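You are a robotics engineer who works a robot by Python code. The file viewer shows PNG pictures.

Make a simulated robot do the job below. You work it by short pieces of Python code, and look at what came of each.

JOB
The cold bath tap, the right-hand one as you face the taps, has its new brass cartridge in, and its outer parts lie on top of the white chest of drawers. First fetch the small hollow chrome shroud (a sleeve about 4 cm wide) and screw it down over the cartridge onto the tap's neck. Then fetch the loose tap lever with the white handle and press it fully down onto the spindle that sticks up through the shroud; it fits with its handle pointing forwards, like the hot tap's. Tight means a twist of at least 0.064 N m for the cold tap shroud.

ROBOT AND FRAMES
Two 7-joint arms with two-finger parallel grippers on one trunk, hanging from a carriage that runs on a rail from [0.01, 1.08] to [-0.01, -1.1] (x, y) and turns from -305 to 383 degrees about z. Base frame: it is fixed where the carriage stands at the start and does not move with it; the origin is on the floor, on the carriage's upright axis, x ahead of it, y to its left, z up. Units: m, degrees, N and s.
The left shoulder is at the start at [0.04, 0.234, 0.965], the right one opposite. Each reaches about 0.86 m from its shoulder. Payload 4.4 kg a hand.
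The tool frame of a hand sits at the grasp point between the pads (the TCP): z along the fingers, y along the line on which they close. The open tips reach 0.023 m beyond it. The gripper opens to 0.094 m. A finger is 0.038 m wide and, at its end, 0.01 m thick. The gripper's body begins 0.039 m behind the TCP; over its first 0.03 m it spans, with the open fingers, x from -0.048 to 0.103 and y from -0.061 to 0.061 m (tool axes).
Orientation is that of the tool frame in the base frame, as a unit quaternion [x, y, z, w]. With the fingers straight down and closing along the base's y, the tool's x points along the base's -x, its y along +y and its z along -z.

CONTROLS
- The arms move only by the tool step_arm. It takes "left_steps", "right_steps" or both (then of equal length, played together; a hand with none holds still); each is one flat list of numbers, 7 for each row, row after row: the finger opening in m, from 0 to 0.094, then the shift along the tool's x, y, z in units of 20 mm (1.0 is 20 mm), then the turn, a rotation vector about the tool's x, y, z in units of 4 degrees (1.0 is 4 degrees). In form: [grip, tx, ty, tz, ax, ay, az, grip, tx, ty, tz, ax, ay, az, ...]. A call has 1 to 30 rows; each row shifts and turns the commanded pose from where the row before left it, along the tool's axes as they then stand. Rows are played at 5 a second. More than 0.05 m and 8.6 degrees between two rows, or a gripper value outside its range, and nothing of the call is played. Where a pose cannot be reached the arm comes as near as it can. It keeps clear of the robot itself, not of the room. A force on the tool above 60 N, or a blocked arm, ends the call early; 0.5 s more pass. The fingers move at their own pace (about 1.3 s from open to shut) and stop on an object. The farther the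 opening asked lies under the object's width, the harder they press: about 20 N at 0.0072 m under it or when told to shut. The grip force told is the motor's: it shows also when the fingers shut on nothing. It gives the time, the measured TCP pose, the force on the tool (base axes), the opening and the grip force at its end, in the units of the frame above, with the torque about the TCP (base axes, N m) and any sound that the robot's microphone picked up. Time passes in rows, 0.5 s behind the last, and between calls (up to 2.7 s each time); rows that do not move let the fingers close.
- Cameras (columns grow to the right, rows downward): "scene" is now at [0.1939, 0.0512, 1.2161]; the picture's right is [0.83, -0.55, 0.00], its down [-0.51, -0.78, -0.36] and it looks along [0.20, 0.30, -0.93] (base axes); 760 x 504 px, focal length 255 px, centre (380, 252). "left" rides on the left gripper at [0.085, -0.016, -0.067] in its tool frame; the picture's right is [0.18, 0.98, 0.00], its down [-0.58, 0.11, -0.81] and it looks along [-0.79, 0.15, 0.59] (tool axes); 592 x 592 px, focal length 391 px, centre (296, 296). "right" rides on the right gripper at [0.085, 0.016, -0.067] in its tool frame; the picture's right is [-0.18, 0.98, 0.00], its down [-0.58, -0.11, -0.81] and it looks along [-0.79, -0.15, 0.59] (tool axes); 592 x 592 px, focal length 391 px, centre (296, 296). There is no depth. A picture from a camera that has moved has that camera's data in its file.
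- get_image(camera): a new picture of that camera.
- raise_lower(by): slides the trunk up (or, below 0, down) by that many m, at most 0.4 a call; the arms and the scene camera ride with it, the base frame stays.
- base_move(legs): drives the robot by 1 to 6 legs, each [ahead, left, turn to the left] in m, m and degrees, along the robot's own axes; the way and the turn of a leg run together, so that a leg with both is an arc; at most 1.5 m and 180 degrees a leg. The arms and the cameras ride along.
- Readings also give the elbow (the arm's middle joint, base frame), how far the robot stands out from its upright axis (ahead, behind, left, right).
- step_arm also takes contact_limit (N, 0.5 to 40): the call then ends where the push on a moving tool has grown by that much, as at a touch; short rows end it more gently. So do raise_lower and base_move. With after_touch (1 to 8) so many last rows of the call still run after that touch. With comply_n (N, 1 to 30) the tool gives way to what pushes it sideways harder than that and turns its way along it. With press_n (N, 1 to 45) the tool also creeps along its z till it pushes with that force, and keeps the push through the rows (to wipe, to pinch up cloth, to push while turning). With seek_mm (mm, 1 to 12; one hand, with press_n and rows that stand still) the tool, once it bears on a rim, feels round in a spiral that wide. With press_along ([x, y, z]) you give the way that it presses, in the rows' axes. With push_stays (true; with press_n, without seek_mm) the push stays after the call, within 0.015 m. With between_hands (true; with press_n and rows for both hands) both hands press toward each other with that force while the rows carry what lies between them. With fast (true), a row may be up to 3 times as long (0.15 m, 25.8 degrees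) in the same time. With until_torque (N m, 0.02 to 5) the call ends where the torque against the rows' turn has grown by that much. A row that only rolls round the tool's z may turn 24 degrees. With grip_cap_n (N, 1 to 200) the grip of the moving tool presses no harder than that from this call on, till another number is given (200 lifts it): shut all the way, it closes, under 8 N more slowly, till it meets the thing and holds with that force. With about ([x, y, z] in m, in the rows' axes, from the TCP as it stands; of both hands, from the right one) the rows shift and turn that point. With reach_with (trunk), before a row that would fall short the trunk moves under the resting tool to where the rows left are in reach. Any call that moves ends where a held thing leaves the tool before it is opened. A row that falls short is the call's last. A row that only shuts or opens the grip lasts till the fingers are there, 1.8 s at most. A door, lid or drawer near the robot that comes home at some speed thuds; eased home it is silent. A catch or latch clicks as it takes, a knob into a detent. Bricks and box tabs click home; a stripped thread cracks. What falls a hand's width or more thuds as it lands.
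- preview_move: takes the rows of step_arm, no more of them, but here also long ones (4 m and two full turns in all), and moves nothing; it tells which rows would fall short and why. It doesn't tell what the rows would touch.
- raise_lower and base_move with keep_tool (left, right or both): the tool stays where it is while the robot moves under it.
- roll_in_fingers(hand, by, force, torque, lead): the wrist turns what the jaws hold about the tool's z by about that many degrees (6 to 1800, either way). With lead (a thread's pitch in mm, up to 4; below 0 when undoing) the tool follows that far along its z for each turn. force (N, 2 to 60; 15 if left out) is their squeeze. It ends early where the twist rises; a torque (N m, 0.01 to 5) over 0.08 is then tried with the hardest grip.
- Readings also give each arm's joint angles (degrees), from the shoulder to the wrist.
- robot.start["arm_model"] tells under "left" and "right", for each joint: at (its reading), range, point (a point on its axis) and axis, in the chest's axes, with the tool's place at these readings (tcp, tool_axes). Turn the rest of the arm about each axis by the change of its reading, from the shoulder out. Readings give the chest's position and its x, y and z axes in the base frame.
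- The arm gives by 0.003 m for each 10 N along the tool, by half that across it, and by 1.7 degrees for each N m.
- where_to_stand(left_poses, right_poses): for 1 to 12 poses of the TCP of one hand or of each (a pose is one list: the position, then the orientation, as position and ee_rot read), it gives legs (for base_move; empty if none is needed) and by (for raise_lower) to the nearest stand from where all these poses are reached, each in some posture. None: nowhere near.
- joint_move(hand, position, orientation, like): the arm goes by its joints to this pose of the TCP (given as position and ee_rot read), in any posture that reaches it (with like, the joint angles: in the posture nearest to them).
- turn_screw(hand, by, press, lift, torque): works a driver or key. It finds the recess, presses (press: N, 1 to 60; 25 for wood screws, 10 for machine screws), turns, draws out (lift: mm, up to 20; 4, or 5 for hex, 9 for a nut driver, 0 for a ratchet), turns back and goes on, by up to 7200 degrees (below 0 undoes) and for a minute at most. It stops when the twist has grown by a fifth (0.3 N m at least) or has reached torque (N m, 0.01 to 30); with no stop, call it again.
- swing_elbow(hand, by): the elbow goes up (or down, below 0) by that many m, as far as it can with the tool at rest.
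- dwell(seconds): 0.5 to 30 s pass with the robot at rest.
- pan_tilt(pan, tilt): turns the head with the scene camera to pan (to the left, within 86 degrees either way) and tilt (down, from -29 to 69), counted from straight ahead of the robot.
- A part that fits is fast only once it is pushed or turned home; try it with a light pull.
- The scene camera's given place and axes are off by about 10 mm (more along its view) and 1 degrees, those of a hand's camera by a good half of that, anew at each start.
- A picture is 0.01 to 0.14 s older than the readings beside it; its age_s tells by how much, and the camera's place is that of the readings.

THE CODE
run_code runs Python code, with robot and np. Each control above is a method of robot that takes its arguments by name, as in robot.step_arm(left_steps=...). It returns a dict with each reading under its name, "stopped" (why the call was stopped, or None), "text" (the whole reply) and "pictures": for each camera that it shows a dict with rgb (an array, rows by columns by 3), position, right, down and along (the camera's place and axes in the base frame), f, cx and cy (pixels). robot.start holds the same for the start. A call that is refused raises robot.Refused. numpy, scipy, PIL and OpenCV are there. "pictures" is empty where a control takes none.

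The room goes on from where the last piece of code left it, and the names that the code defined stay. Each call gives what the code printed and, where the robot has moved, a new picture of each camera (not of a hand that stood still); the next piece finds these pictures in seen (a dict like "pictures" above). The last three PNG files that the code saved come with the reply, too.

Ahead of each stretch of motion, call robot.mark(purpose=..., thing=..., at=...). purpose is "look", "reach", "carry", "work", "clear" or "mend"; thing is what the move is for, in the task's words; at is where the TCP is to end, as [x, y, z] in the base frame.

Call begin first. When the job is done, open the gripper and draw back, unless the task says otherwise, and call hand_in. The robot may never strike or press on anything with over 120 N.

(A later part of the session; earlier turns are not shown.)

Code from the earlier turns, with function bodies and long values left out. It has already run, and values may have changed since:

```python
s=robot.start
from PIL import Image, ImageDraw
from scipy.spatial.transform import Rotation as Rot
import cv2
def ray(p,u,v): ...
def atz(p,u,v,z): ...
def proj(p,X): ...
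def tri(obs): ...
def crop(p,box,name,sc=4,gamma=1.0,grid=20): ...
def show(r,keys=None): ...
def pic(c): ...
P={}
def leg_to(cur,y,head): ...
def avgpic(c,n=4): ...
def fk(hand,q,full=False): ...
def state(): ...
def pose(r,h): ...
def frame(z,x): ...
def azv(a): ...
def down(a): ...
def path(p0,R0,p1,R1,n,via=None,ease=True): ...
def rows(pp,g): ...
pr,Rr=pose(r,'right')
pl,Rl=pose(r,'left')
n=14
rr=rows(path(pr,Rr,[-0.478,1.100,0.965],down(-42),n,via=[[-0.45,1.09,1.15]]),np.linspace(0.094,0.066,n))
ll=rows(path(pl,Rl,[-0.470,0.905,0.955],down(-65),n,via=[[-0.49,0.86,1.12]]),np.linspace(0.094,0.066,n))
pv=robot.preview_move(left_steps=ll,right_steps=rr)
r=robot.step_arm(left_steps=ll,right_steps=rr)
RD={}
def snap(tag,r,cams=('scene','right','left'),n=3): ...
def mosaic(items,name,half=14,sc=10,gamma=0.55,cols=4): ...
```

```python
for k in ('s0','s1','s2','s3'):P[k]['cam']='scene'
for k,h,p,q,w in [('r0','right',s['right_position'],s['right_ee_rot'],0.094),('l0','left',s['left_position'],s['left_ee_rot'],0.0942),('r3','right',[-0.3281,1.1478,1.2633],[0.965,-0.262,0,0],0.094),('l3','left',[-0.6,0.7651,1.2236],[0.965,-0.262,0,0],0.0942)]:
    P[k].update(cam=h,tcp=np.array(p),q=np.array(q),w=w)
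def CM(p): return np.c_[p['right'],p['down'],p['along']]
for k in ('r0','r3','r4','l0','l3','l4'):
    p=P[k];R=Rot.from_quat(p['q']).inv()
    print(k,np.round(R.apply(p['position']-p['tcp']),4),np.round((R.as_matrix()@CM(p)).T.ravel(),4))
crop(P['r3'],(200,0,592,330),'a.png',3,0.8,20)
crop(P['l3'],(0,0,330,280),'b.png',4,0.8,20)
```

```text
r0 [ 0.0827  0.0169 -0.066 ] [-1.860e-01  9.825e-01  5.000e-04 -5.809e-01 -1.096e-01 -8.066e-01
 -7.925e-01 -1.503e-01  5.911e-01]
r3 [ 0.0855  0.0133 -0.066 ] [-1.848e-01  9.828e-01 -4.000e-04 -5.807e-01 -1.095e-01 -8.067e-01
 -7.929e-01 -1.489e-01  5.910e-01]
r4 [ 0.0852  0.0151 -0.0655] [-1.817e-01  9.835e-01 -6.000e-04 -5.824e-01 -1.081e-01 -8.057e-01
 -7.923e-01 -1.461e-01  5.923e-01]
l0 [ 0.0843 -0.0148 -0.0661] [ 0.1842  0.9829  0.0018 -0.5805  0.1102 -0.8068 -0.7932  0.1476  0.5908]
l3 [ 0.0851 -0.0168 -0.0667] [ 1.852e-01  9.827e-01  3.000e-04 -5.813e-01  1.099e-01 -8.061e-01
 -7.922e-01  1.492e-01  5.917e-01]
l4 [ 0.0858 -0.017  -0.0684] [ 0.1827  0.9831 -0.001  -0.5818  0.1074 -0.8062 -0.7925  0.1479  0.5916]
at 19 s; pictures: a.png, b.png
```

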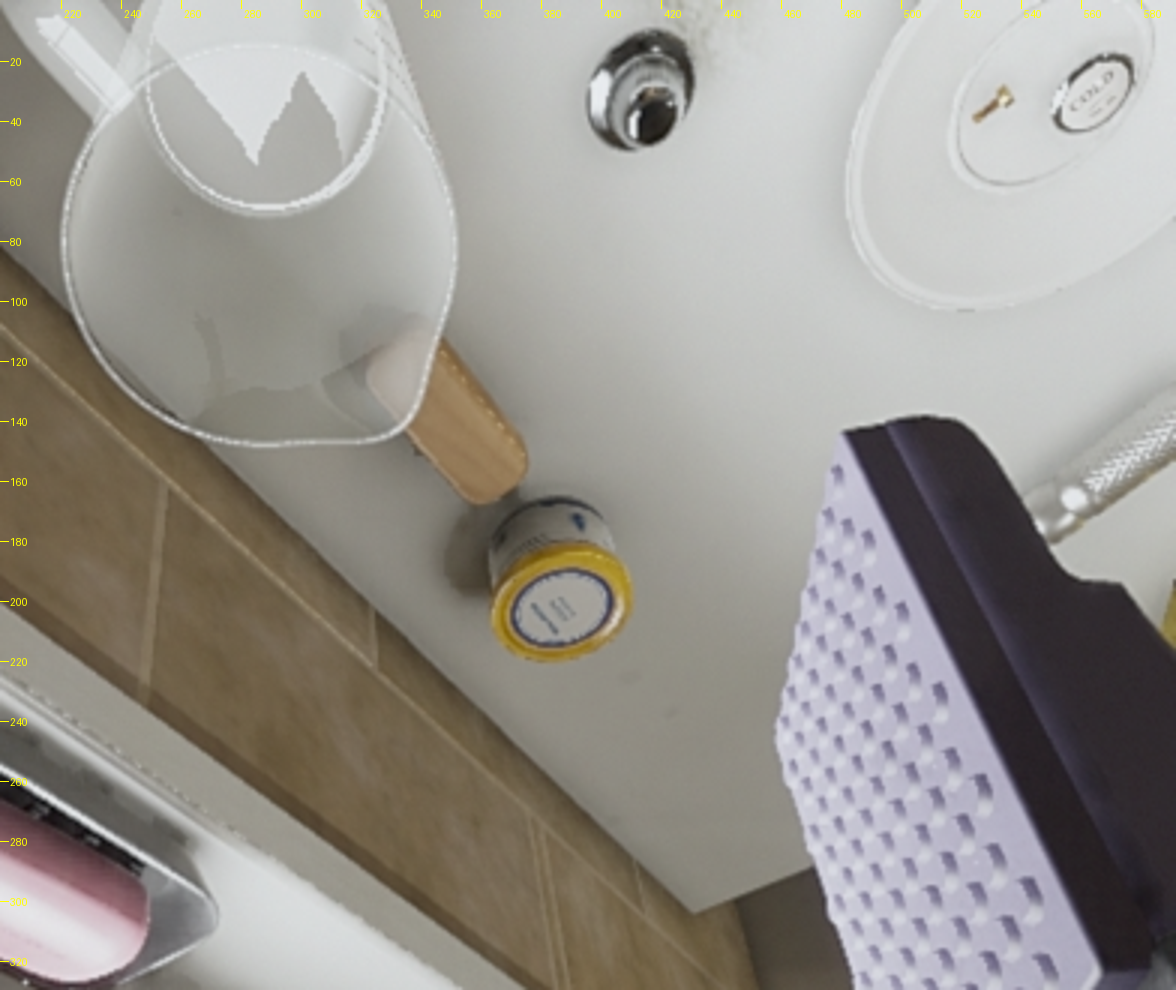

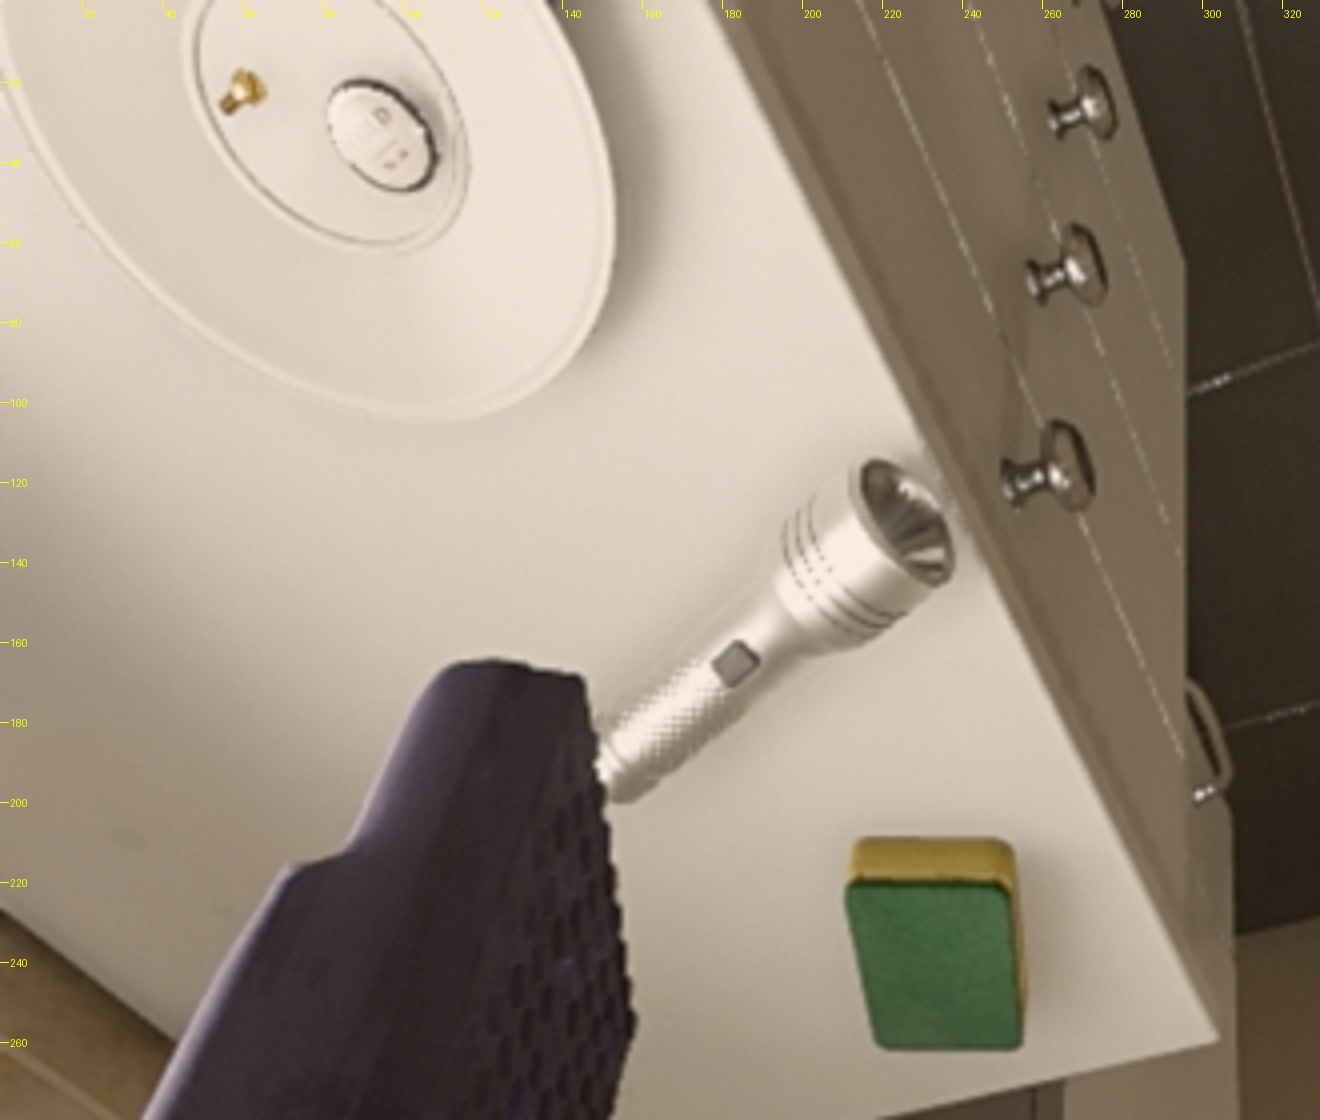

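```python
from scipy.optimize import least_squares
NOM={'right':(np.array([0.085,0.016,-0.067]),Rot.from_matrix(np.array([[-0.1845,0.9828,0],[-0.5813,-0.1091,-0.8063],[-0.7925,-0.1488,0.5915]]).T)),
'left':(np.array([0.085,-0.016,-0.067]),Rot.from_matrix(np.array([[0.1845,0.9828,0],[-0.5813,0.1091,-0.8063],[-0.7925,0.1488,0.5915]]).T))}
def toolpose(p):
    t,Rc=NOM[p['cam']];R1=Rot.from_quat(p['q']);R2=Rot.from_matrix(CM(p))*Rc.inv()
    R=R1*Rot.from_rotvec(0.5*(R1.inv()*R2).as_rotvec())
    return 0.8*p['tcp']+0.2*(p['position']-R.apply(t)),R
CAL={c:np.zeros(7) for c in('right','left','scene')};PN={}
def camtool(c,cal):
    t,Rc=NOM[c];return t+cal[:3],Rc*Rot.from_rotvec(cal[3:6])
def campose(k,CAL,PN):
    p=P[k];c=p['cam'];cal=CAL[c];pn=PN.get(k,np.zeros(6))
    if c=='scene':
        if '_R' not in p:p['_R']=Rot.from_matrix(CM(p))
        R=p['_R'];return p['position']+R.apply(cal[:3])+pn[:3],R*Rot.from_rotvec(cal[3:6]+pn[3:])
    if '_T' not in p:p['_T']=toolpose(p)
    T,R=p['_T'];T=T+pn[:3];R=R*Rot.from_rotvec(pn[3:]);t,Rc=camtool(c,cal)
    return T+R.apply(t),R*Rc
def pj(o,R,X,c,cal):
    f,cx,cy=(254.7,380,252) if c=='scene' else (391.3,296,296)
    q=np.atleast_2d(R.inv().apply(np.array(X)-o));n=q[:,:2]/q[:,2:]
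    n=n*(1+cal[6]*(n**2).sum(1,keepdims=True))
    return np.squeeze(n*f+[cx-0.5,cy-0.5])
def PJ(k,X): 
    c=P[k]['cam'];return pj(*campose(k,CAL,PN),X,c,CAL[c])
def PJT(c,X): return pj(*camtool(c,CAL[c]),X,c,CAL[c])
def und(c,u,v):
    f,cx,cy=(254.7,380,252) if c=='scene' else (391.3,296,296)
    m=np.array([u-cx+0.5,v-cy+0.5])/f;n=m.copy()
    for i in range(8): n=m/(1+CAL[c][6]*(n@n))
    d=np.r_[n,1];return d/np.linalg.norm(d)
def RAY(k,u,v):
    o,R=campose(k,CAL,PN);return o,R.apply(und(P[k]['cam'],u,v))
def RAYT(c,u,v):
    o,R=camtool(c,CAL[c]);return o,R.apply(und(c,u,v))
def ATZ(k,u,v,z,ax=2):
    o,d=RAY(k,u,v);return o+d*(z-o[ax])/d[ax]
def TRI(obs):
    A=np.zeros((3,3));b=np.zeros(3)
    for k,u,v,*_ in obs:
        o,d=RAY(k,u,v);M=np.eye(3)-np.outer(d,d);A+=M;b+=M@o
    X=np.linalg.solve(A,b)
    X=least_squares(lambda X:np.concatenate([PJ(k,X)-[u,v] for k,u,v,*_ in obs]),X).x
    return X
SCR={'right':[(22.0,463.5),(127.3,457.6),(430.8,440.3),(579.9,431.8)],'left':[(93.4,413.1),(208.9,420),(452.3,434.8),(540.2,440)]}
# cam, opening, side(y sign), front(+1)/back(-1), u, v, sigma
FIN=[('right',.094,-1,1,121,203.8,.7),('right',.094,-1,-1,177,282.5,1.2),('right',.094,1,1,480.2,143.6,.7),('right',.094,1,-1,459,245,3),
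('right',.0656,-1,1,168.2,195.7,.7),('right',.0656,-1,-1,215.4,277.5,1.2),('right',.0656,1,1,419,154,.7),
('left',.0942,-1,1,145.5,168.7,.7),('left',.0942,-1,-1,158.4,256,3),('left',.0942,1,1,463.3,216.8,.7),('left',.0942,1,-1,413.8,288,1.2),
('left',.0652,-1,1,198.7,176.7,.7),('left',.0652,1,1,420.5,210.3,.7),('left',.0652,1,-1,378.3,283,2)]
OBS={
'cap':[('r3',564,30.7,.7),('l3',94.3,33.7,.7),('l4',368.5,272.5,1.2),('s3',341.2,263.2,.7)],
'screwtip':[('r3',524.5,39.3,.8),('l3',56,26.8,1),('l4',322.5,283.5,1),('r4',571,54.5,1)],
'shroudtop':[('r3',416.7,40.2,.7),('r4',300.9,116,.7),('s3',402.6,257.6,.7),('s2',204.5,252,1)],
'tin':[('r3',386.8,202,.7),('r4',351.3,355.3,1),('s3',396.7,204,.8),('s2',182.5,237,1)],
'cornerFL':[('l3',303.7,259,.8),('s3',247,210.5,.8),('s2',3,293,1)],
'cornerBL':[('r3',431,303.5,.8),('s3',350,166,.8),('s2',121,242,1)],
'cornerFR':[('s3',468,462,1),('s2',281.3,283.3,1),('s0',49.5,99,1)],
'tipball':[('l4',303.7,29.5,1.5),('s3',341.8,322.5,.7),('s2',178,284,1)],
'backball':[('l4',264.5,227.5,.7),('s3',364.2,282.2,.7)],
'ring':[('l4',206.5,118,.7),('s3',367.8,311.7,.7)],
'torch':[('l3',225.5,129.7,1),('l4',568,294,1.5)],
'spindle':[('s1',390.3,257,1),('r0',216.7,94,.7)],
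'prongRf':[('s1',373.6,212,.7),('r0',248,186.5,.7)],'prongRb':[('s1',365.7,206,.7),('r0',258.3,215.5,.7)],
'prongLf':[('s1',344.7,223.5,.7),('r0',335.5,172.3,.7)],'prongLb':[('s1',337,216,.7),('r0',339.6,204,.7)],
'hotcap':[('s1',336.6,278.5,.7),('r0',368.5,71.3,.7),('s0',702,327.5,.7)],
}
XP={}
def BA(verbose=True):
    global CAL,PN,XP,GP
    names=list(OBS);ks=sorted({o[0] for n in names for o in OBS[n]});cs=['right','left','scene']
    X0=[XP[n] if n in XP else TRI(OBS[n]) for n in names]
    g0=np.array([0.025,-0.048,0.02,0.038,0.018,0.023,0.0005])
    x0=np.r_[np.concatenate([CAL[c] for c in cs]),g0,np.zeros(6*len(ks)),np.ravel(X0)]
    byk={k:[(i,o) for i,n in enumerate(names) for o in OBS[n] if o[0]==k] for k in ks}
    def unp(x):
        return {c:x[7*i:7*i+7] for i,c in enumerate(cs)},x[21:28],{k:x[28+6*i:34+6*i] for i,k in enumerate(ks)},x[28+6*len(ks):].reshape(-1,3)
    def res(x,rep=False):
        C,g,N,X=unp(x);R=[]
        for c in cs:
            sg=[.007,.007,.012]+[.012]*3+[.02] if c=='scene' else [.004]*3+[.008]*3+[.02]
            R.append(C[c]/sg)
        R.append([(g[4]-0.0185)/0.002,(g[5]-0.023)/0.0004,(g[6]-0.0005)/0.0007])
        for c in SCR:
            o,Rc=camtool(c,C[c]);e=pj(o,Rc,[[g[0],y,g[1]] for y in(-g[3],-g[2],g[2],g[3])],c,C[c])-SCR[c];R.append(e.ravel()/0.4)
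            if rep:print(c,'screws',np.round(e.ravel(),1))
            F=[f for f in FIN if f[0]==c]
            e=pj(o,Rc,[[f[3]*g[4],f[2]*(f[1]/2+g[6]),g[5]] for f in F],c,C[c])-[f[4:6] for f in F];R.append((e/np.array([f[6] for f in F])[:,None]).ravel())
            if rep:print(c,'fingers',np.round(e.ravel(),1))
        for k in ks:
            c=P[k]['cam'];R.append(N[k]/([.0012]*3+[.002]*3 if c=='scene' else [.0006]*3+[.0015]*3))
            e=np.atleast_2d(pj(*campose(k,C,N),X[[i for i,o in byk[k]]],c,C[c]))-[o[1:3] for i,o in byk[k]]
            R.append((e/np.array([o[3] for i,o in byk[k]])[:,None]).ravel())
            if rep:print(k,[(names[i],list(np.round(q,1))) for (i,o),q in zip(byk[k],e) if np.abs(q).max()>1.2*o[3]],'pn',np.round(N[k][:3]*1000,1))
        return np.concatenate(R)
    sol=least_squares(res,x0,x_scale=0.001,loss='soft_l1',f_scale=2)
    CAL,GP,PN,X=unp(sol.x);XP=dict(zip(names,X))
    sd=np.sqrt(np.diag(np.linalg.inv(sol.jac.T@sol.jac)));Cs,gs,_,Xs=unp(sd)
    if verbose:
        res(sol.x,True);print('cost',sol.cost,'g',np.round(GP,4))
        for c in cs:print(c,np.round(CAL[c][:3]*1000,1),np.round(np.degrees(CAL[c][3:6]),2),round(CAL[c][6],4),'+-',np.round(Cs[c][:3]*1000,1),np.round(np.degrees(Cs[c][3:6]),2),round(Cs[c][6],4))
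        for n,x,q in zip(names,X,Xs):print(n,np.round(x,4),np.round(q*1000,1))
np.set_printoptions(suppress=True,linewidth=160,legacy='1.25')
BA()
```

```text
right screws [-0.   0.   0.1 -0.1 -0.2 -0.   0.1  0.1]
right fingers [-0.3 -0.2  0.2  0.2 -0.4  0.1  0.1  1.2 -0.2  0.  -0.   0.3  0.3 -0.2]
left screws [ 0.2 -0.1 -0.2  0.   0.1  0.   0.   0.1]
left fingers [-0.2  0.1 -0.7  0.4  0.1  0.1  0.2 -0.9  0.2  0.2 -0.6 -0.  -0.1 -0.2]
l3 [] pn [ 0.  -0.  -0.1]
l4 [] pn [ 0.2  0.1 -0.1]
r0 [] pn [ 0.  0. -0.]
r3 [] pn [-0.1  0.2 -0. ]
r4 [] pn [-0.2 -0.2  0.1]
s0 [] pn [-0.1 -0.  -0.2]
s1 [] pn [ 0.  -0.1  0.1]
s2 [] pn [-0.  -0.   0.1]
s3 [] pn [ 0.  -0.1  0. ]
cost 8.556736867897103 g [ 0.0262 -0.0477  0.0214  0.039   0.0182  0.023   0.0006]
right [-4.6 -1.7  4.5] [ 0.01 -0.36  0.39] 0.0013 +- [0.7 0.2 0.8] [0.16 0.1  0.06] 0.0048
left [ 5.7 -3.2 -2.1] [ 0.15 -0.01  0.03] -0.0023 +- [0.8 0.3 0.8] [0.16 0.12 0.07] 0.0059
scene [-0.3  0.   2.7] [ 0.57 -0.07  0.31] 0.0021 +- [3.  3.3 3.1] [0.28 0.2  0.14] 0.0031
cap [-0.5969  0.989   0.8312] [1.5 1.1 2. ]
screwtip [-0.5792  1.0242  0.8271] [1.4 1.  1.8]
shroudtop [-0.4895  1.1152  0.8465] [1.1 1.1 2.4]
tin [-0.6478  1.2508  0.8677] [2.2 1.9 2.3]
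cornerFL [-1.0195  0.9021  0.8158] [7.3 2.8 6. ]
cornerBL [-1.0144  1.347   0.815 ] [8.2 4.4 5.9]
cornerFR [-0.1231  0.8922  0.8159] [1.9 2.7 4. ]
tipball [-0.4565  0.885   0.8324] [1.4 1.5 4.6]
backball [-0.5044  0.9929  0.834 ] [2.6 4.1 5.2]
ring [-0.4404  0.9489  0.8276] [1.1 2.9 5.1]
torch [-0.7338  0.9073  0.8418] [2.4 1.4 2.5]
spindle [ 0.689  -0.4082  0.7257] [ 5.   3.5 10.1]
prongRf [ 0.7013 -0.3597  0.8979] [5.1 2.4 6.5]
prongRb [ 0.7405 -0.3604  0.896 ] [6.2 2.6 6.9]
prongLf [ 0.7022 -0.2753  0.8967] [4.2 1.1 5.3]
prongLb [ 0.7406 -0.2754  0.8972] [5.  1.1 5.5]
hotcap [ 0.6899 -0.2272  0.7433] [3.1 1.1 5.1]
at 19 s; pictures: none, as the robot has not moved
```

```python
for nm,uv in dict(tip=(303.7,29.5),back=(264.5,227.5),hub=(268,196),stemend=(224.5,189),bulbL=(268.5,84),bulbR=(316.5,88),neckL=(269.5,116),neckR=(303,121),thinL=(263,165),thinR=(289,170),ringR=(230,118)).items():
    print(nm,np.round(ATZ('l4',*uv,0.828),4))
for uv in [(260.7,87),(339,88),(300,47.3)]:print(np.round(ATZ('r4',*uv,0.817),4))
A=ATZ('l4',303.7,29.5,0.828);B=ATZ('l4',264.5,227.5,0.828);h=(A-B)/np.linalg.norm(A-B);azh=np.degrees(np.arctan2(h[1],h[0]));print(azh,np.linalg.norm(A-B))
G=B+h*0.062
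pr,Rr=pose(r,'right');pl,Rl=pose(r,'left')
n=6
rr=rows(path(pr,Rr,[-0.4895,1.1152,0.888],down(-42),n),np.linspace(0.066,0.056,n))
ll=rows(path(pl,Rl,[G[0],G[1],0.885],down(azh),n),np.linspace(0.066,0.042,n))
robot.mark(purpose="reach",thing="chrome shroud",at=[-0.4895,1.1152,0.845])
r=robot.step_arm(left_steps=ll,right_steps=rr);print(r['text'])
snap('5',r)
crop(P['r5'],(0,0,592,400),'a.png',3,0.7,20)
crop(P['l5'],(0,0,592,400),'b.png',3,0.8,20)
crop(P['s5'],(250,130,560,360),'c.png',4,0.7,20)
```

```text
tip [-0.4575  0.886   0.828 ]
back [-0.5072  0.9979  0.828 ]
hub [-0.4945  0.9735  0.828 ]
stemend [-0.4695  0.9847  0.828 ]
bulbL [-0.4575  0.915   0.828 ]
bulbR [-0.4779  0.9028  0.828 ]
neckL [-0.4668  0.9285  0.828 ]
neckR [-0.4827  0.9205  0.828 ]
thinL [-0.4798  0.9559  0.828 ]
thinR [-0.4942  0.9499  0.828 ]
ringR [-0.4504  0.9416  0.828 ]
[-0.4731  1.1281  0.817 ]
[-0.5063  1.1039  0.817 ]
[-0.4781  1.1008  0.817 ]
-66.07748013848301 0.12242251380883434
time_s: 20.8
left_position: [-0.4809, 0.9402, 0.8846]
left_ee_rot: [0.839, -0.544, 0.001, 0.001]
left_force: [-0.6, 0.5, -0.3]
left_wrist_torque: [0.03, 0.01, 0.0]
left_gripper_width: 0.0419
left_grasp_force: 0.0
left_joint angles: [93.5, 7.2, -102.5, 73.2, 96.9, -79.7, 29.5]
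left_elbow: [-0.4811, 0.6171, 1.1048]
right_position: [-0.4906, 1.1151, 0.8899]
right_ee_rot: [0.935, -0.354, 0.0, 0.004]
right_force: [0.1, -0.2, 0.3]
right_wrist_torque: [-0.02, 0.01, -0.02]
right_gripper_width: 0.0554
right_grasp_force: 0.0
right_joint angles: [97.1, 20.1, -112.1, 59.5, -73.6, 76.6, -132.7]
right_elbow: [-0.1672, 1.1181, 1.119]
left joints allow a turn about the tool's z of: [200.0, -140.0]
right joints allow a turn about the tool's z of: [310.0, -40.0]
trunk travel left (down, up): [-0.382, 0.388]
robot x, y, heading: [0.0039, 0.6238, 149.6]
stands out: [0.729, 0.094, 0.326, 0.418]
chest position: [0.0054, 0.6261, 1.0847]
chest axes: [[-0.8626, 0.5059, 0.0], [-0.5059, -0.8626, 0.0], [0.0, 0.0, 1.0]]
head pan, tilt: [-12.1, 48.0]
at 21 s; pictures: scene, right, left, a.png, b.png, c.png
```

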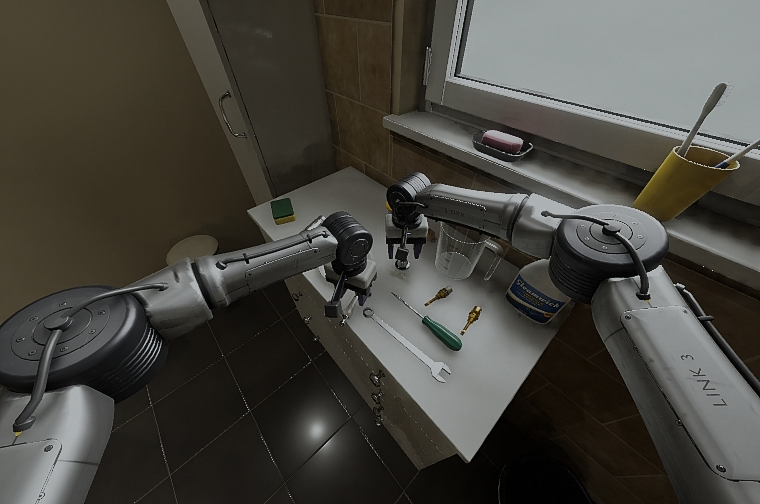

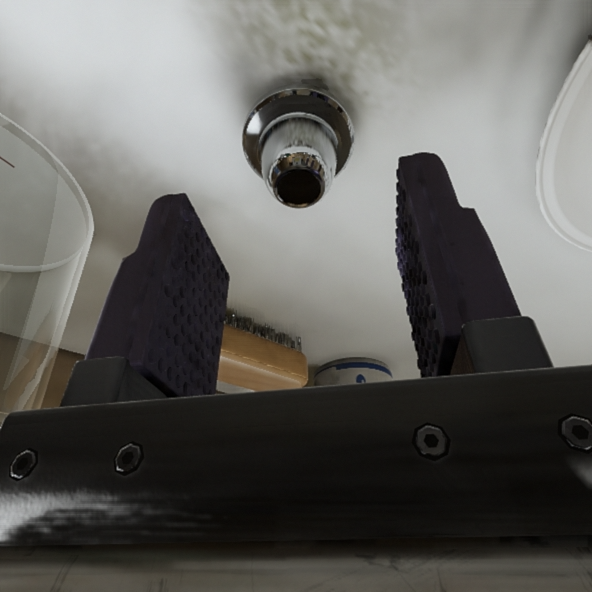

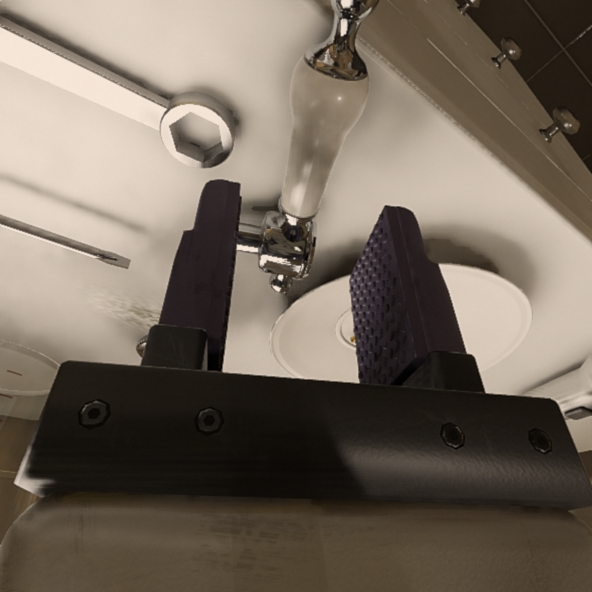

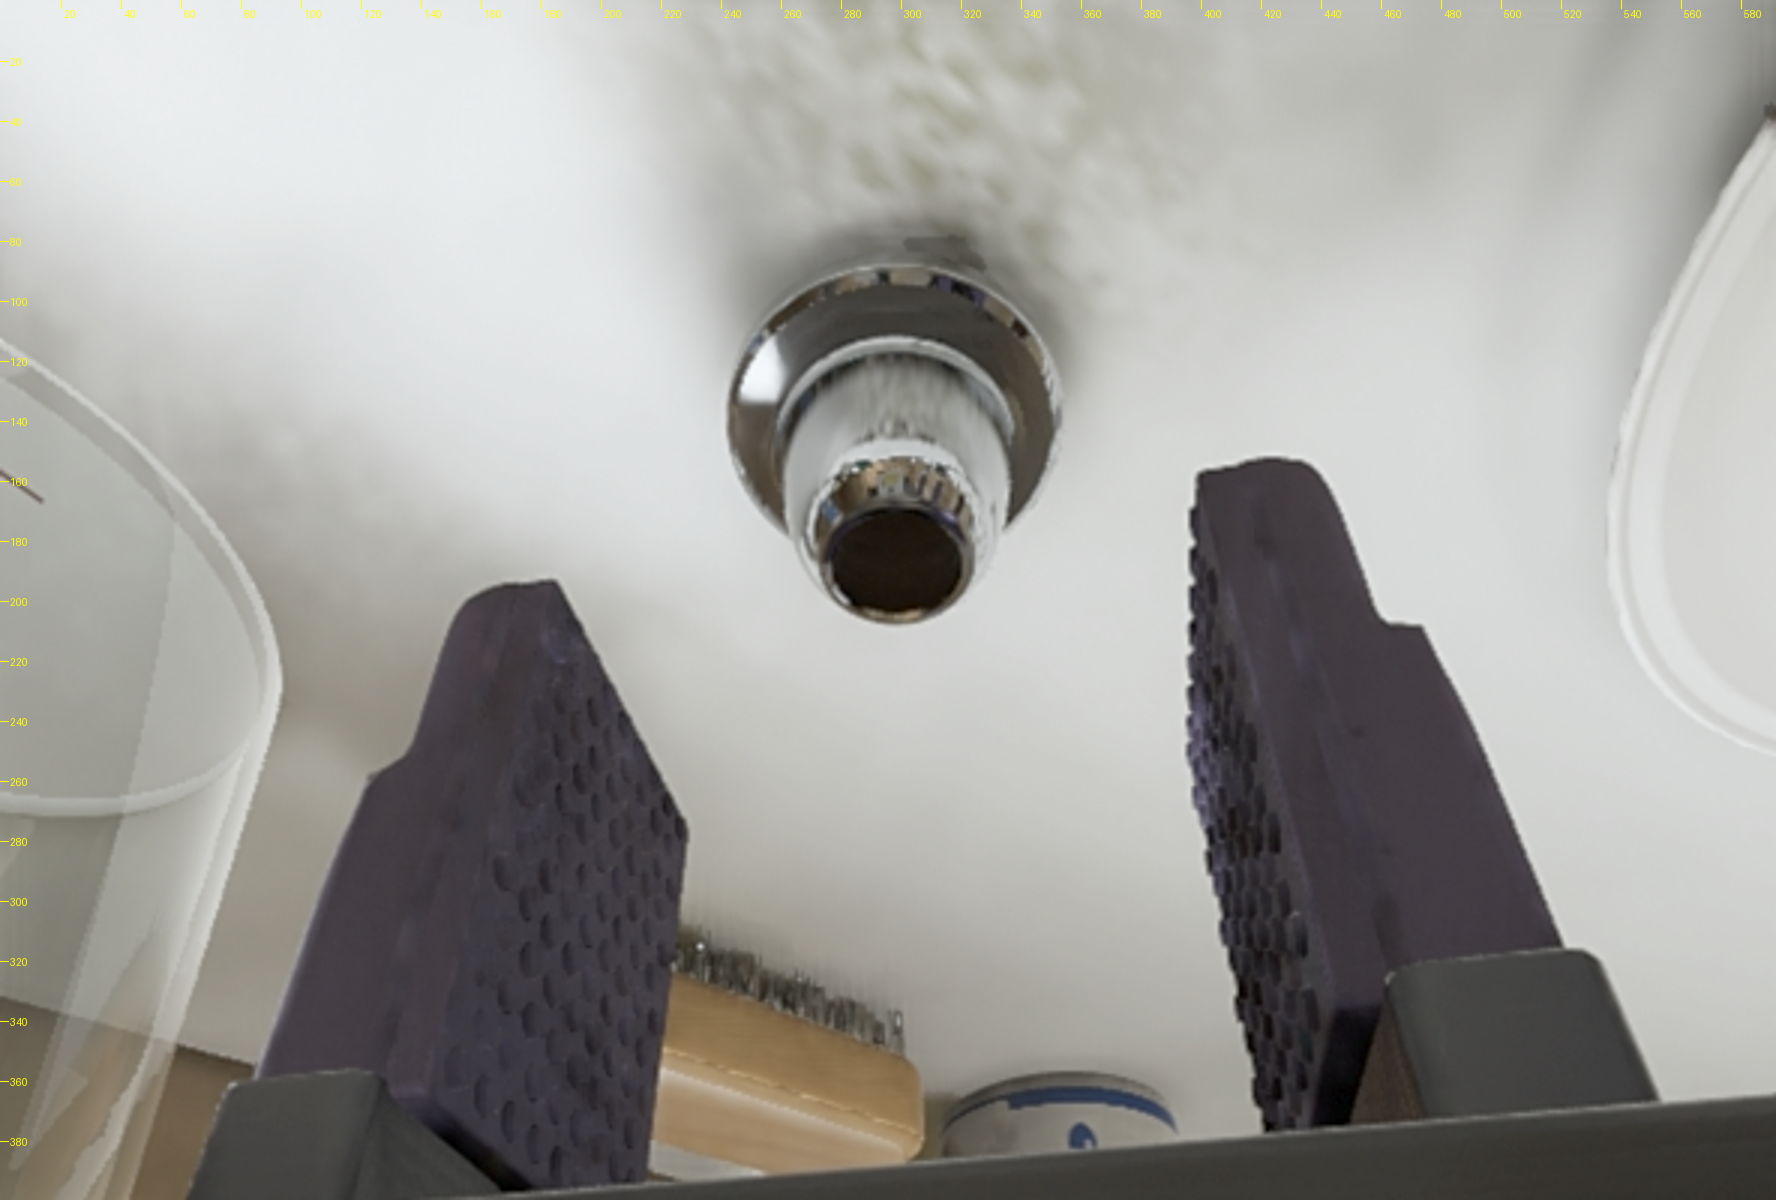

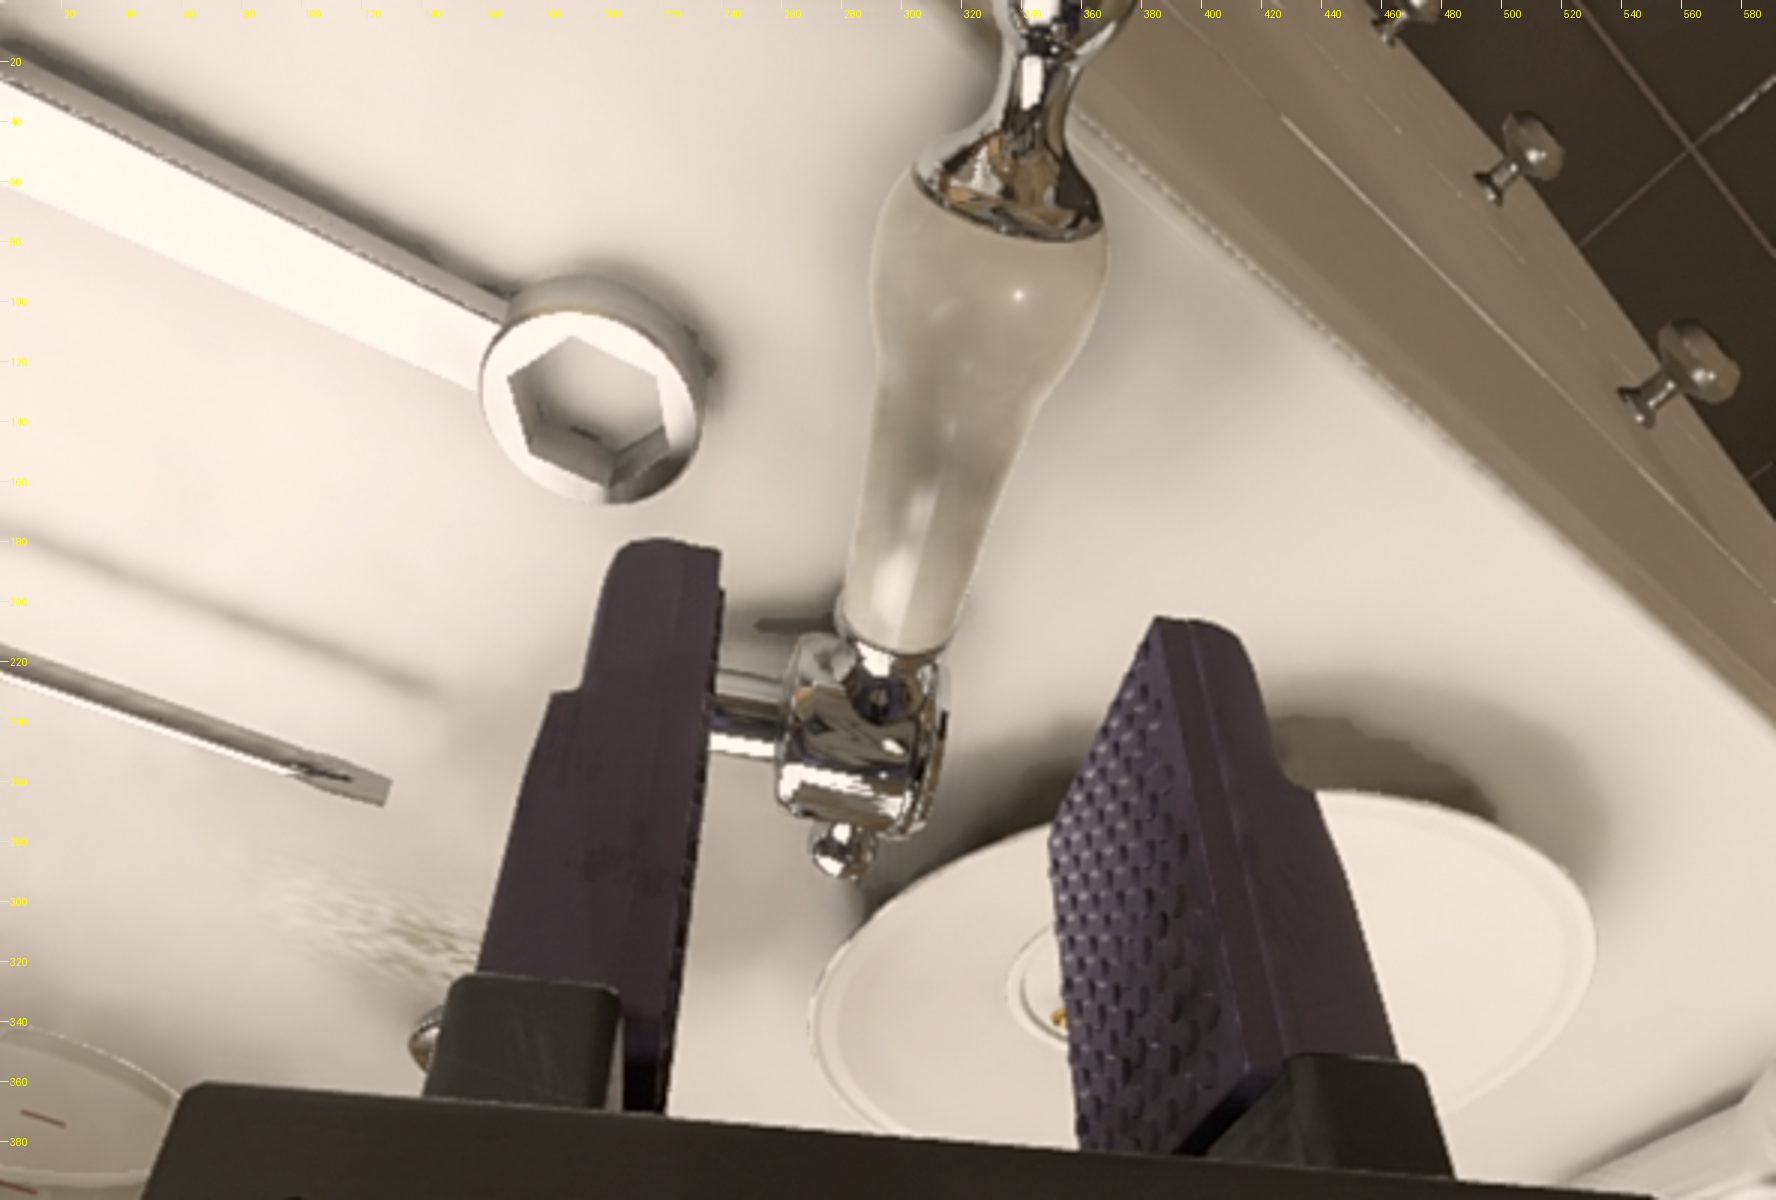

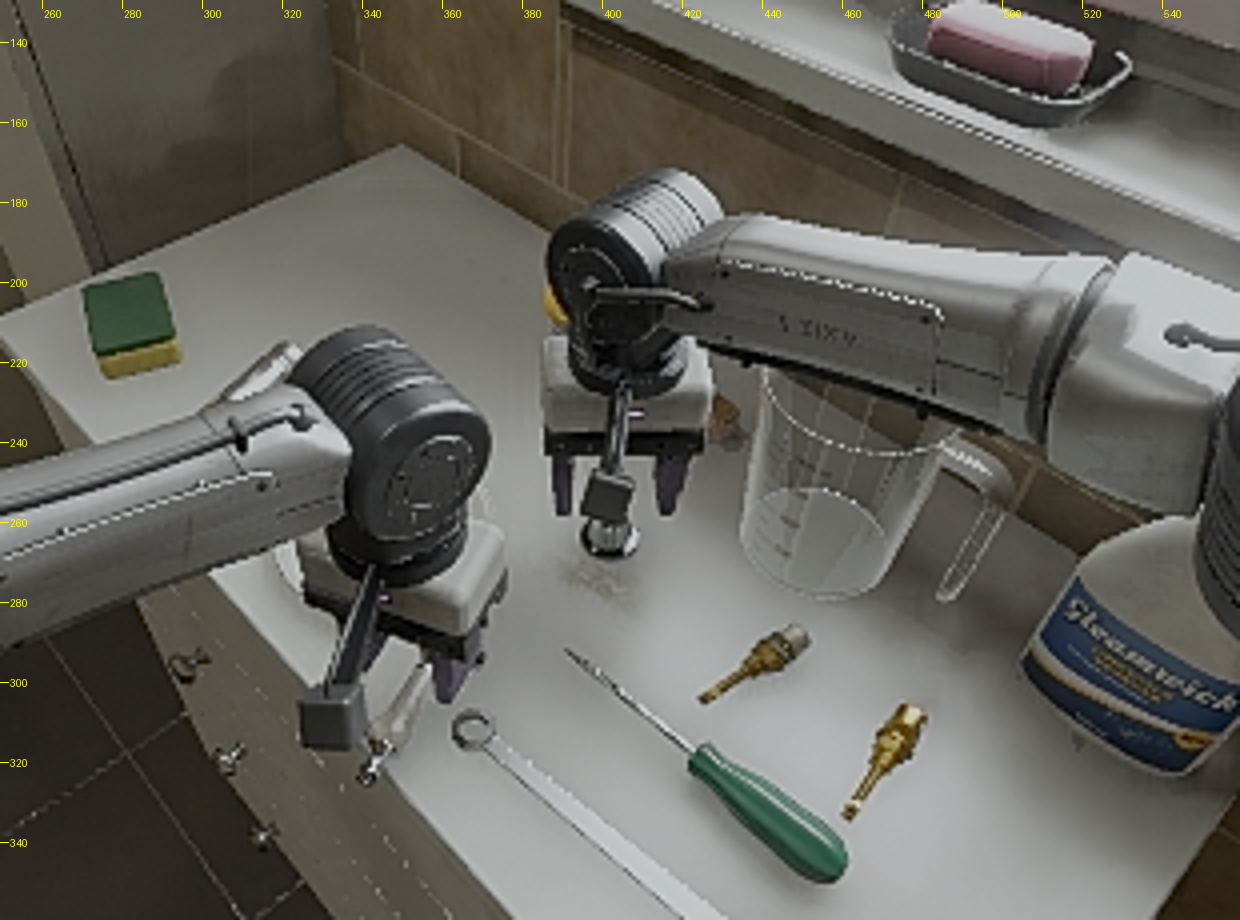

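```python
for i,(a,b) in enumerate(zip([(203.3,100.5),(221.5,110.3),(223.5,127.3),(210,135.3),(192.7,126.7),(189,109.7)],[(190.5,111.3),(218,124.5),(223.3,150),(203.5,162),(176,150.5),(168.3,125.5)])):
    if i in(0,1,4,5):OBS['hex%d'%i]=[('l4',*a,.5),('l5',*b,.5)]
OBS['backball'].append(('l5',280.2,282.7,.6))
OBS['shroudtop'].append(('r5',298,187.3,.7))
OBS['ring'].append(('l5',196.6,137.7,.8))
OBS['sdtip']=[('l5',128.5,264,1),('s3',390.5,291.5,1)]
FIN+= [('right',.0554,-1,1,185,192.6,.7),('right',.0554,-1,-1,229,276,1.2),('right',.0554,1,1,398,157.3,.7),('left',.0419,-1,1,239.8,182.8,.7),('left',.0419,1,1,384.2,204.8,.7),('left',.0419,1,-1,349,279,2)]
BA()
def circ(c,r,ax=(0,0,1),n=90):
    ax=np.array(ax,float);ax/=np.linalg.norm(ax);a=np.cross(ax,[0.3,0.5,0.81]);a/=np.linalg.norm(a);b=np.cross(ax,a)
    t=np.linspace(0,2*np.pi,n);return np.array(c)+r*(np.outer(np.cos(t),a)+np.outer(np.sin(t),b))
def over(k,box,name,curves,sc=8,gamma=0.7,grid=10):
    I=crop(P[k],box,name,sc,gamma,grid);D=ImageDraw.Draw(I)
    cols=[(255,0,0),(0,255,0),(0,200,255),(255,0,255),(255,160,0)]
    for i,uv in enumerate(curves):
        for u,v in np.atleast_2d(uv):
            X=(u-box[0]+.5)*sc;Y=(v-box[1]+.5)*sc;D.ellipse([X-1,Y-1,X+1,Y+1],fill=cols[i%5])
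    I.save(name);return I
S=XP['shroudtop']
prof=[(0,0.0085),(-0.006,0.0105),(-0.012,0.0125),(-0.023,0.0142),(-0.028,0.0203),(-0.031,0.0205)]
for k,box,nm in [('r5',(230,75,370,220),'a.png'),('r4',(250,35,350,145),'b.png')]:
    over(k,box,nm,[PJ(k,circ(S+[0,0,z],q)) for z,q in prof])
```

```text
right screws [-0.   0.   0.2 -0.1 -0.1 -0.   0.1  0.1]
right fingers [-0.4 -0.2  0.2  0.1 -0.5  0.1 -0.2  1.1 -0.4  0.  -0.2  0.2  0.3 -0.2  0.2  0.2  0.2 -0.1  0.3 -0. ]
left screws [ 0.1 -0.1 -0.2  0.   0.2  0.   0.   0.1]
left fingers [-0.2  0.  -0.6  0.3  0.1  0.  -0.  -1.   0.   0.1 -0.5 -0.1 -0.2 -0.3  0.4  0.2 -0.1 -0.  -0.3  0.2]
l3 [] pn [ 0.  -0.1 -0.1]
l4 [] pn [-0.2  0.1  0.1]
l5 [] pn [ 0.5  0.1 -0.1]
r0 [] pn [0. 0. 0.]
r3 [] pn [-0.1  0.1 -0. ]
r4 [] pn [-0.5  0.1  0.5]
r5 [] pn [ 0.3 -0.3 -0.3]
s0 [] pn [-0.1  0.  -0.2]
s1 [] pn [-0.  -0.2  0. ]
s2 [] pn [0.  0.  0.1]
s3 [] pn [ 0.  -0.2  0.1]
cost 12.459933615116928 g [ 0.0264 -0.0479  0.0215  0.0392  0.0183  0.023   0.0007]
right [-4.1 -1.7  4.4] [-0.11 -0.32  0.41] 0.0012 +- [0.5 0.2 0.6] [0.14 0.1  0.06] 0.0047
left [ 6.2 -3.3 -2.2] [0.02 0.01 0.01] -0.002 +- [0.6 0.3 0.7] [0.14 0.12 0.06] 0.0056
scene [-0.6  0.1  1.8] [ 0.65 -0.06  0.3 ] 0.002 +- [2.9 3.3 3. ] [0.27 0.2  0.14] 0.0031
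cap [-0.5975  0.989   0.8319] [1.4 1.1 1.8]
screwtip [-0.5798  1.0243  0.8277] [1.3 0.8 1.6]
shroudtop [-0.4895  1.1149  0.8485] [1.  1.1 2. ]
tin [-0.648   1.2506  0.8692] [2.2 1.9 2.1]
cornerFL [-1.0201  0.902   0.817 ] [7.3 2.8 5.9]
cornerBL [-1.0148  1.3468  0.817 ] [8.2 4.4 5.8]
cornerFR [-0.1234  0.8917  0.8176] [1.8 2.6 3.9]
tipball [-0.4567  0.8847  0.8336] [1.4 1.5 4.5]
backball [-0.5036  0.9907  0.8375] [1.6 2.5 2.7]
ring [-0.4413  0.9497  0.8267] [0.8 2.7 4.3]
torch [-0.7342  0.9072  0.8427] [2.4 1.3 2.4]
spindle [ 0.6895 -0.4079  0.7267] [ 5.   3.5 10.1]
prongRf [ 0.7011 -0.3594  0.8991] [5.1 2.4 6.4]
prongRb [ 0.7403 -0.3601  0.8973] [6.2 2.6 6.8]
prongLf [ 0.7023 -0.2751  0.8976] [4.2 1.1 5.2]
prongLb [ 0.7407 -0.2752  0.8981] [5.  1.1 5.5]
hotcap [ 0.6904 -0.2271  0.7439] [3.  1.1 5.1]
hex0 [-0.4366  0.9471  0.8177] [1.1 5.6 9.7]
hex1 [-0.4478  0.9493  0.8124] [ 2.2  7.7 13.3]
hex4 [-0.4374  0.9595  0.8256] [0.8 4.1 5.9]
hex5 [-0.4316  0.9511  0.8265] [0.7 4.  6.3]
sdtip [-0.4402  1.0224  0.8344] [0.9 4.  3.3]
at 21 s; pictures: a.png, b.png
```

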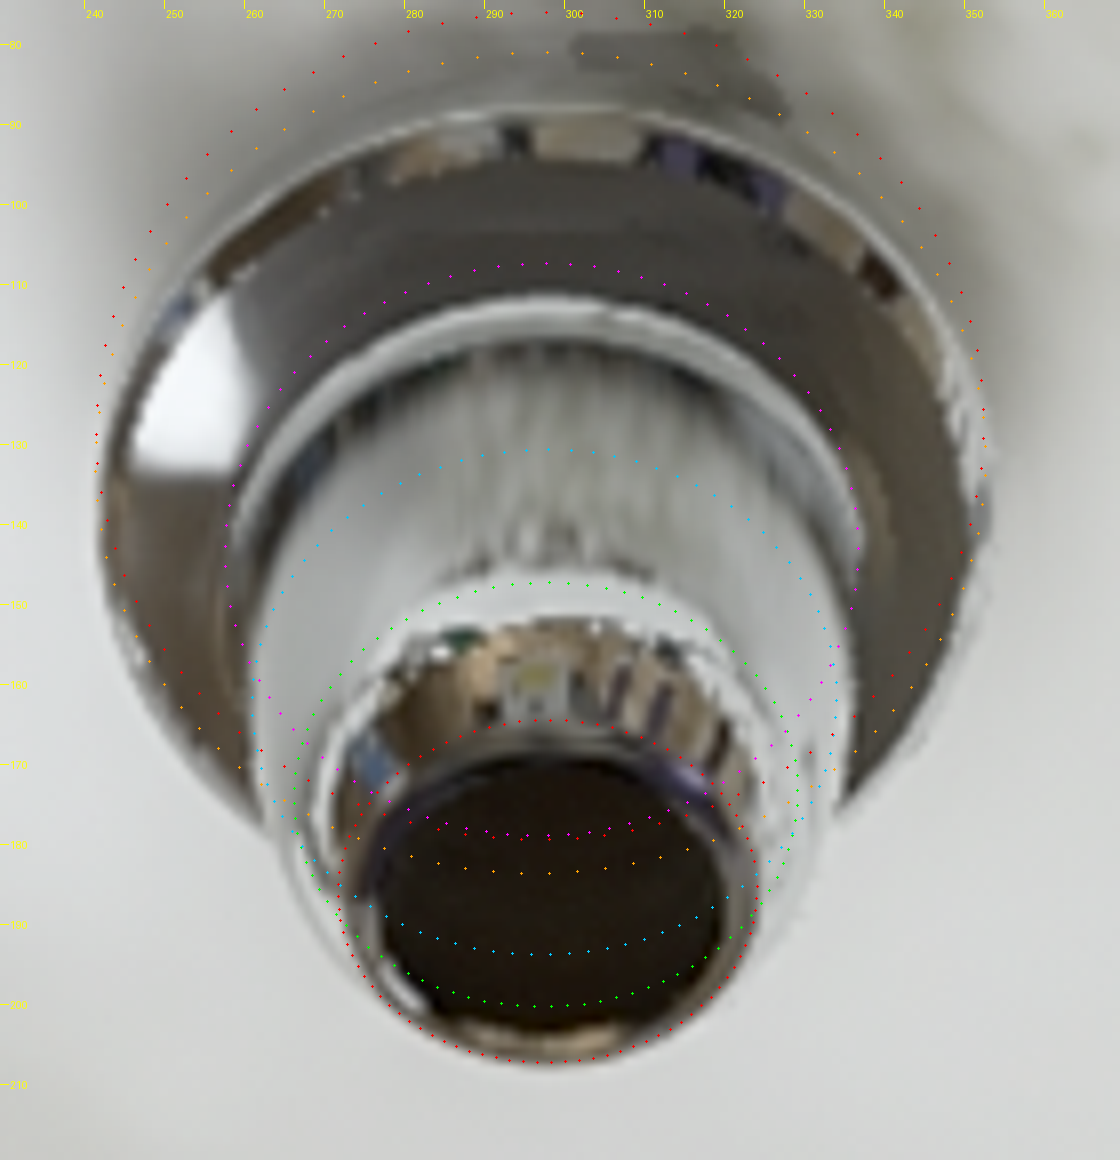

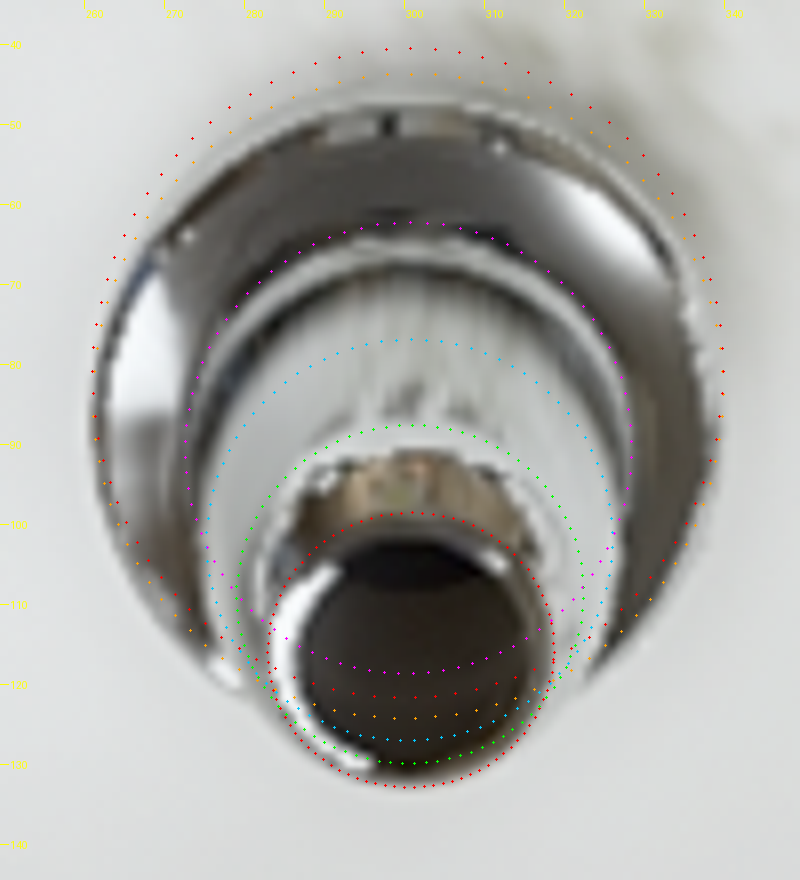

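```python
zL=0.835
L={nm:ATZ('l5',*uv,zL) for nm,uv in dict(back=(280.2,282.7),hub=(287,243),tneck=(343.5,29),bulbL=(290,88),bulbR=(368.5,90),neckL=(291.5,130),neckR=(344,138),thinL=(281,200),thinR=(319,206),hubbot=(260.5,240),hubtop=(314.5,246)).items()}
h=L['tneck']-L['back'];h/=np.linalg.norm(h);azh=np.degrees(np.arctan2(h[1],h[0]));sv=azv(azh+90);print(azh)
for k,v in L.items():print(k,np.round(v,4),np.round([(v-L['hub'])@h,(v-L['back'])@sv],4))
for nm,uv in dict(tip=(303.7,29.5),back=(264.5,227.5),stemend=(224.5,189),stemroot=(249,193)).items():
    v=ATZ('l4',*uv,zL);print(nm,np.round([(v-L['hub'])@h,(v-L['back'])@sv],4))
v=ATZ('l5',234,125,0.828);print('ring',np.round([(v-L['hub'])@h,(v-L['back'])@sv],4))
G=L['back']+h*((L['hub']-L['back'])@h+0.0335);print(G)
def est(k):
    T,R=toolpose(P[k]);pn=PN.get(k,np.zeros(6));return T+pn[:3],R*Rot.from_rotvec(pn[3:])
pr,Rr=est('r5');pl,Rl=est('l5');print(pr,pl)
n=5
rr=rows(path(pr,Rr,[S[0],S[1],0.856],down(-42),n),[0.05]*n)
ll=rows(path(pl,Rl,[G[0],G[1],0.857],down(azh),n,via=[[G[0],G[1],0.875]]),[0.029]*n)
robot.mark(purpose="reach",thing="chrome shroud",at=[S[0],S[1],0.854])
r=robot.step_arm(left_steps=ll,right_steps=rr,contact_limit=6);print(r['text'])
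snap('6',r)
crop(P['r6'],(100,80,500,400),'a.png',4,0.6,20)
crop(P['l6'],(100,0,500,400),'b.png',3,0.7,20)
```

```text
-65.8498168639393
back [-0.5053  0.9935  0.835 ] [-0.028  0.   ]
hub [-0.4927  0.9685  0.835 ] [0.     0.0013]
tneck [-0.4599  0.8923  0.835 ] [ 0.083 -0.   ]
bulbL [-0.4568  0.9132  0.835 ] [0.0651 0.0114]
bulbR [-0.4765  0.9003  0.835 ] [ 0.0689 -0.0118]
neckL [-0.4648  0.924   0.835 ] [0.052  0.0086]
neckR [-0.4807  0.9164  0.835 ] [ 0.0524 -0.009 ]
thinL [-0.4777  0.9502  0.835 ] [0.0229 0.0075]
thinR [-0.4915  0.9442  0.835 ] [ 0.0226 -0.0076]
hubbot [-0.4823  0.9734  0.835 ] [-0.0003  0.0128]
hubtop [-0.5036  0.9632  0.835 ] [ 0.0003 -0.0108]
tip [ 0.0918 -0.0002]
back [-0.0268  0.0002]
stemend [-0.0001  0.0282]
stemroot [-0.0002  0.0134]
ring [0.0462 0.0275]
[-0.48017194  0.93738763  0.835     ]
[-0.48997412  1.11503023  0.88937197] [-0.48034913  0.94061415  0.88458587]
time_s: 22.6
left_position: [-0.4796, 0.9379, 0.8559]
left_ee_rot: [0.836, -0.548, 0.002, 0.002]
left_force: [-0.2, 1.1, -0.3]
left_wrist_torque: [-0.04, -0.01, -0.03]
left_gripper_width: 0.0289
left_grasp_force: 0.2
left_joint angles: [91.0, 7.4, -103.3, 73.3, 94.9, -77.8, 29.2]
left_elbow: [-0.4808, 0.6179, 1.0839]
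right_position: [-0.4895, 1.1142, 0.8563]
right_ee_rot: [0.934, -0.359, -0.003, 0.002]
right_force: [0.3, -0.8, 0.9]
right_wrist_torque: [-0.03, 0.02, 0.01]
right_gripper_width: 0.0503
right_grasp_force: 0.1
right_joint angles: [94.2, 19.8, -112.7, 59.0, -75.3, 73.6, -132.0]
right_elbow: [-0.1715, 1.1172, 1.0997]
left joints allow a turn about the tool's z of: [200.0, -140.0]
right joints allow a turn about the tool's z of: [310.0, -40.0]
trunk travel left (down, up): [-0.382, 0.388]
robot x, y, heading: [0.0039, 0.6238, 149.6]
stands out: [0.728, 0.094, 0.327, 0.417]
chest position: [0.0054, 0.626, 1.0847]
chest axes: [[-0.8626, 0.5059, 0.0], [-0.5059, -0.8626, 0.0], [0.0, 0.0, 1.0]]
head pan, tilt: [-12.1, 48.0]
at 23 s; pictures: scene, right, left, a.png, b.png
```

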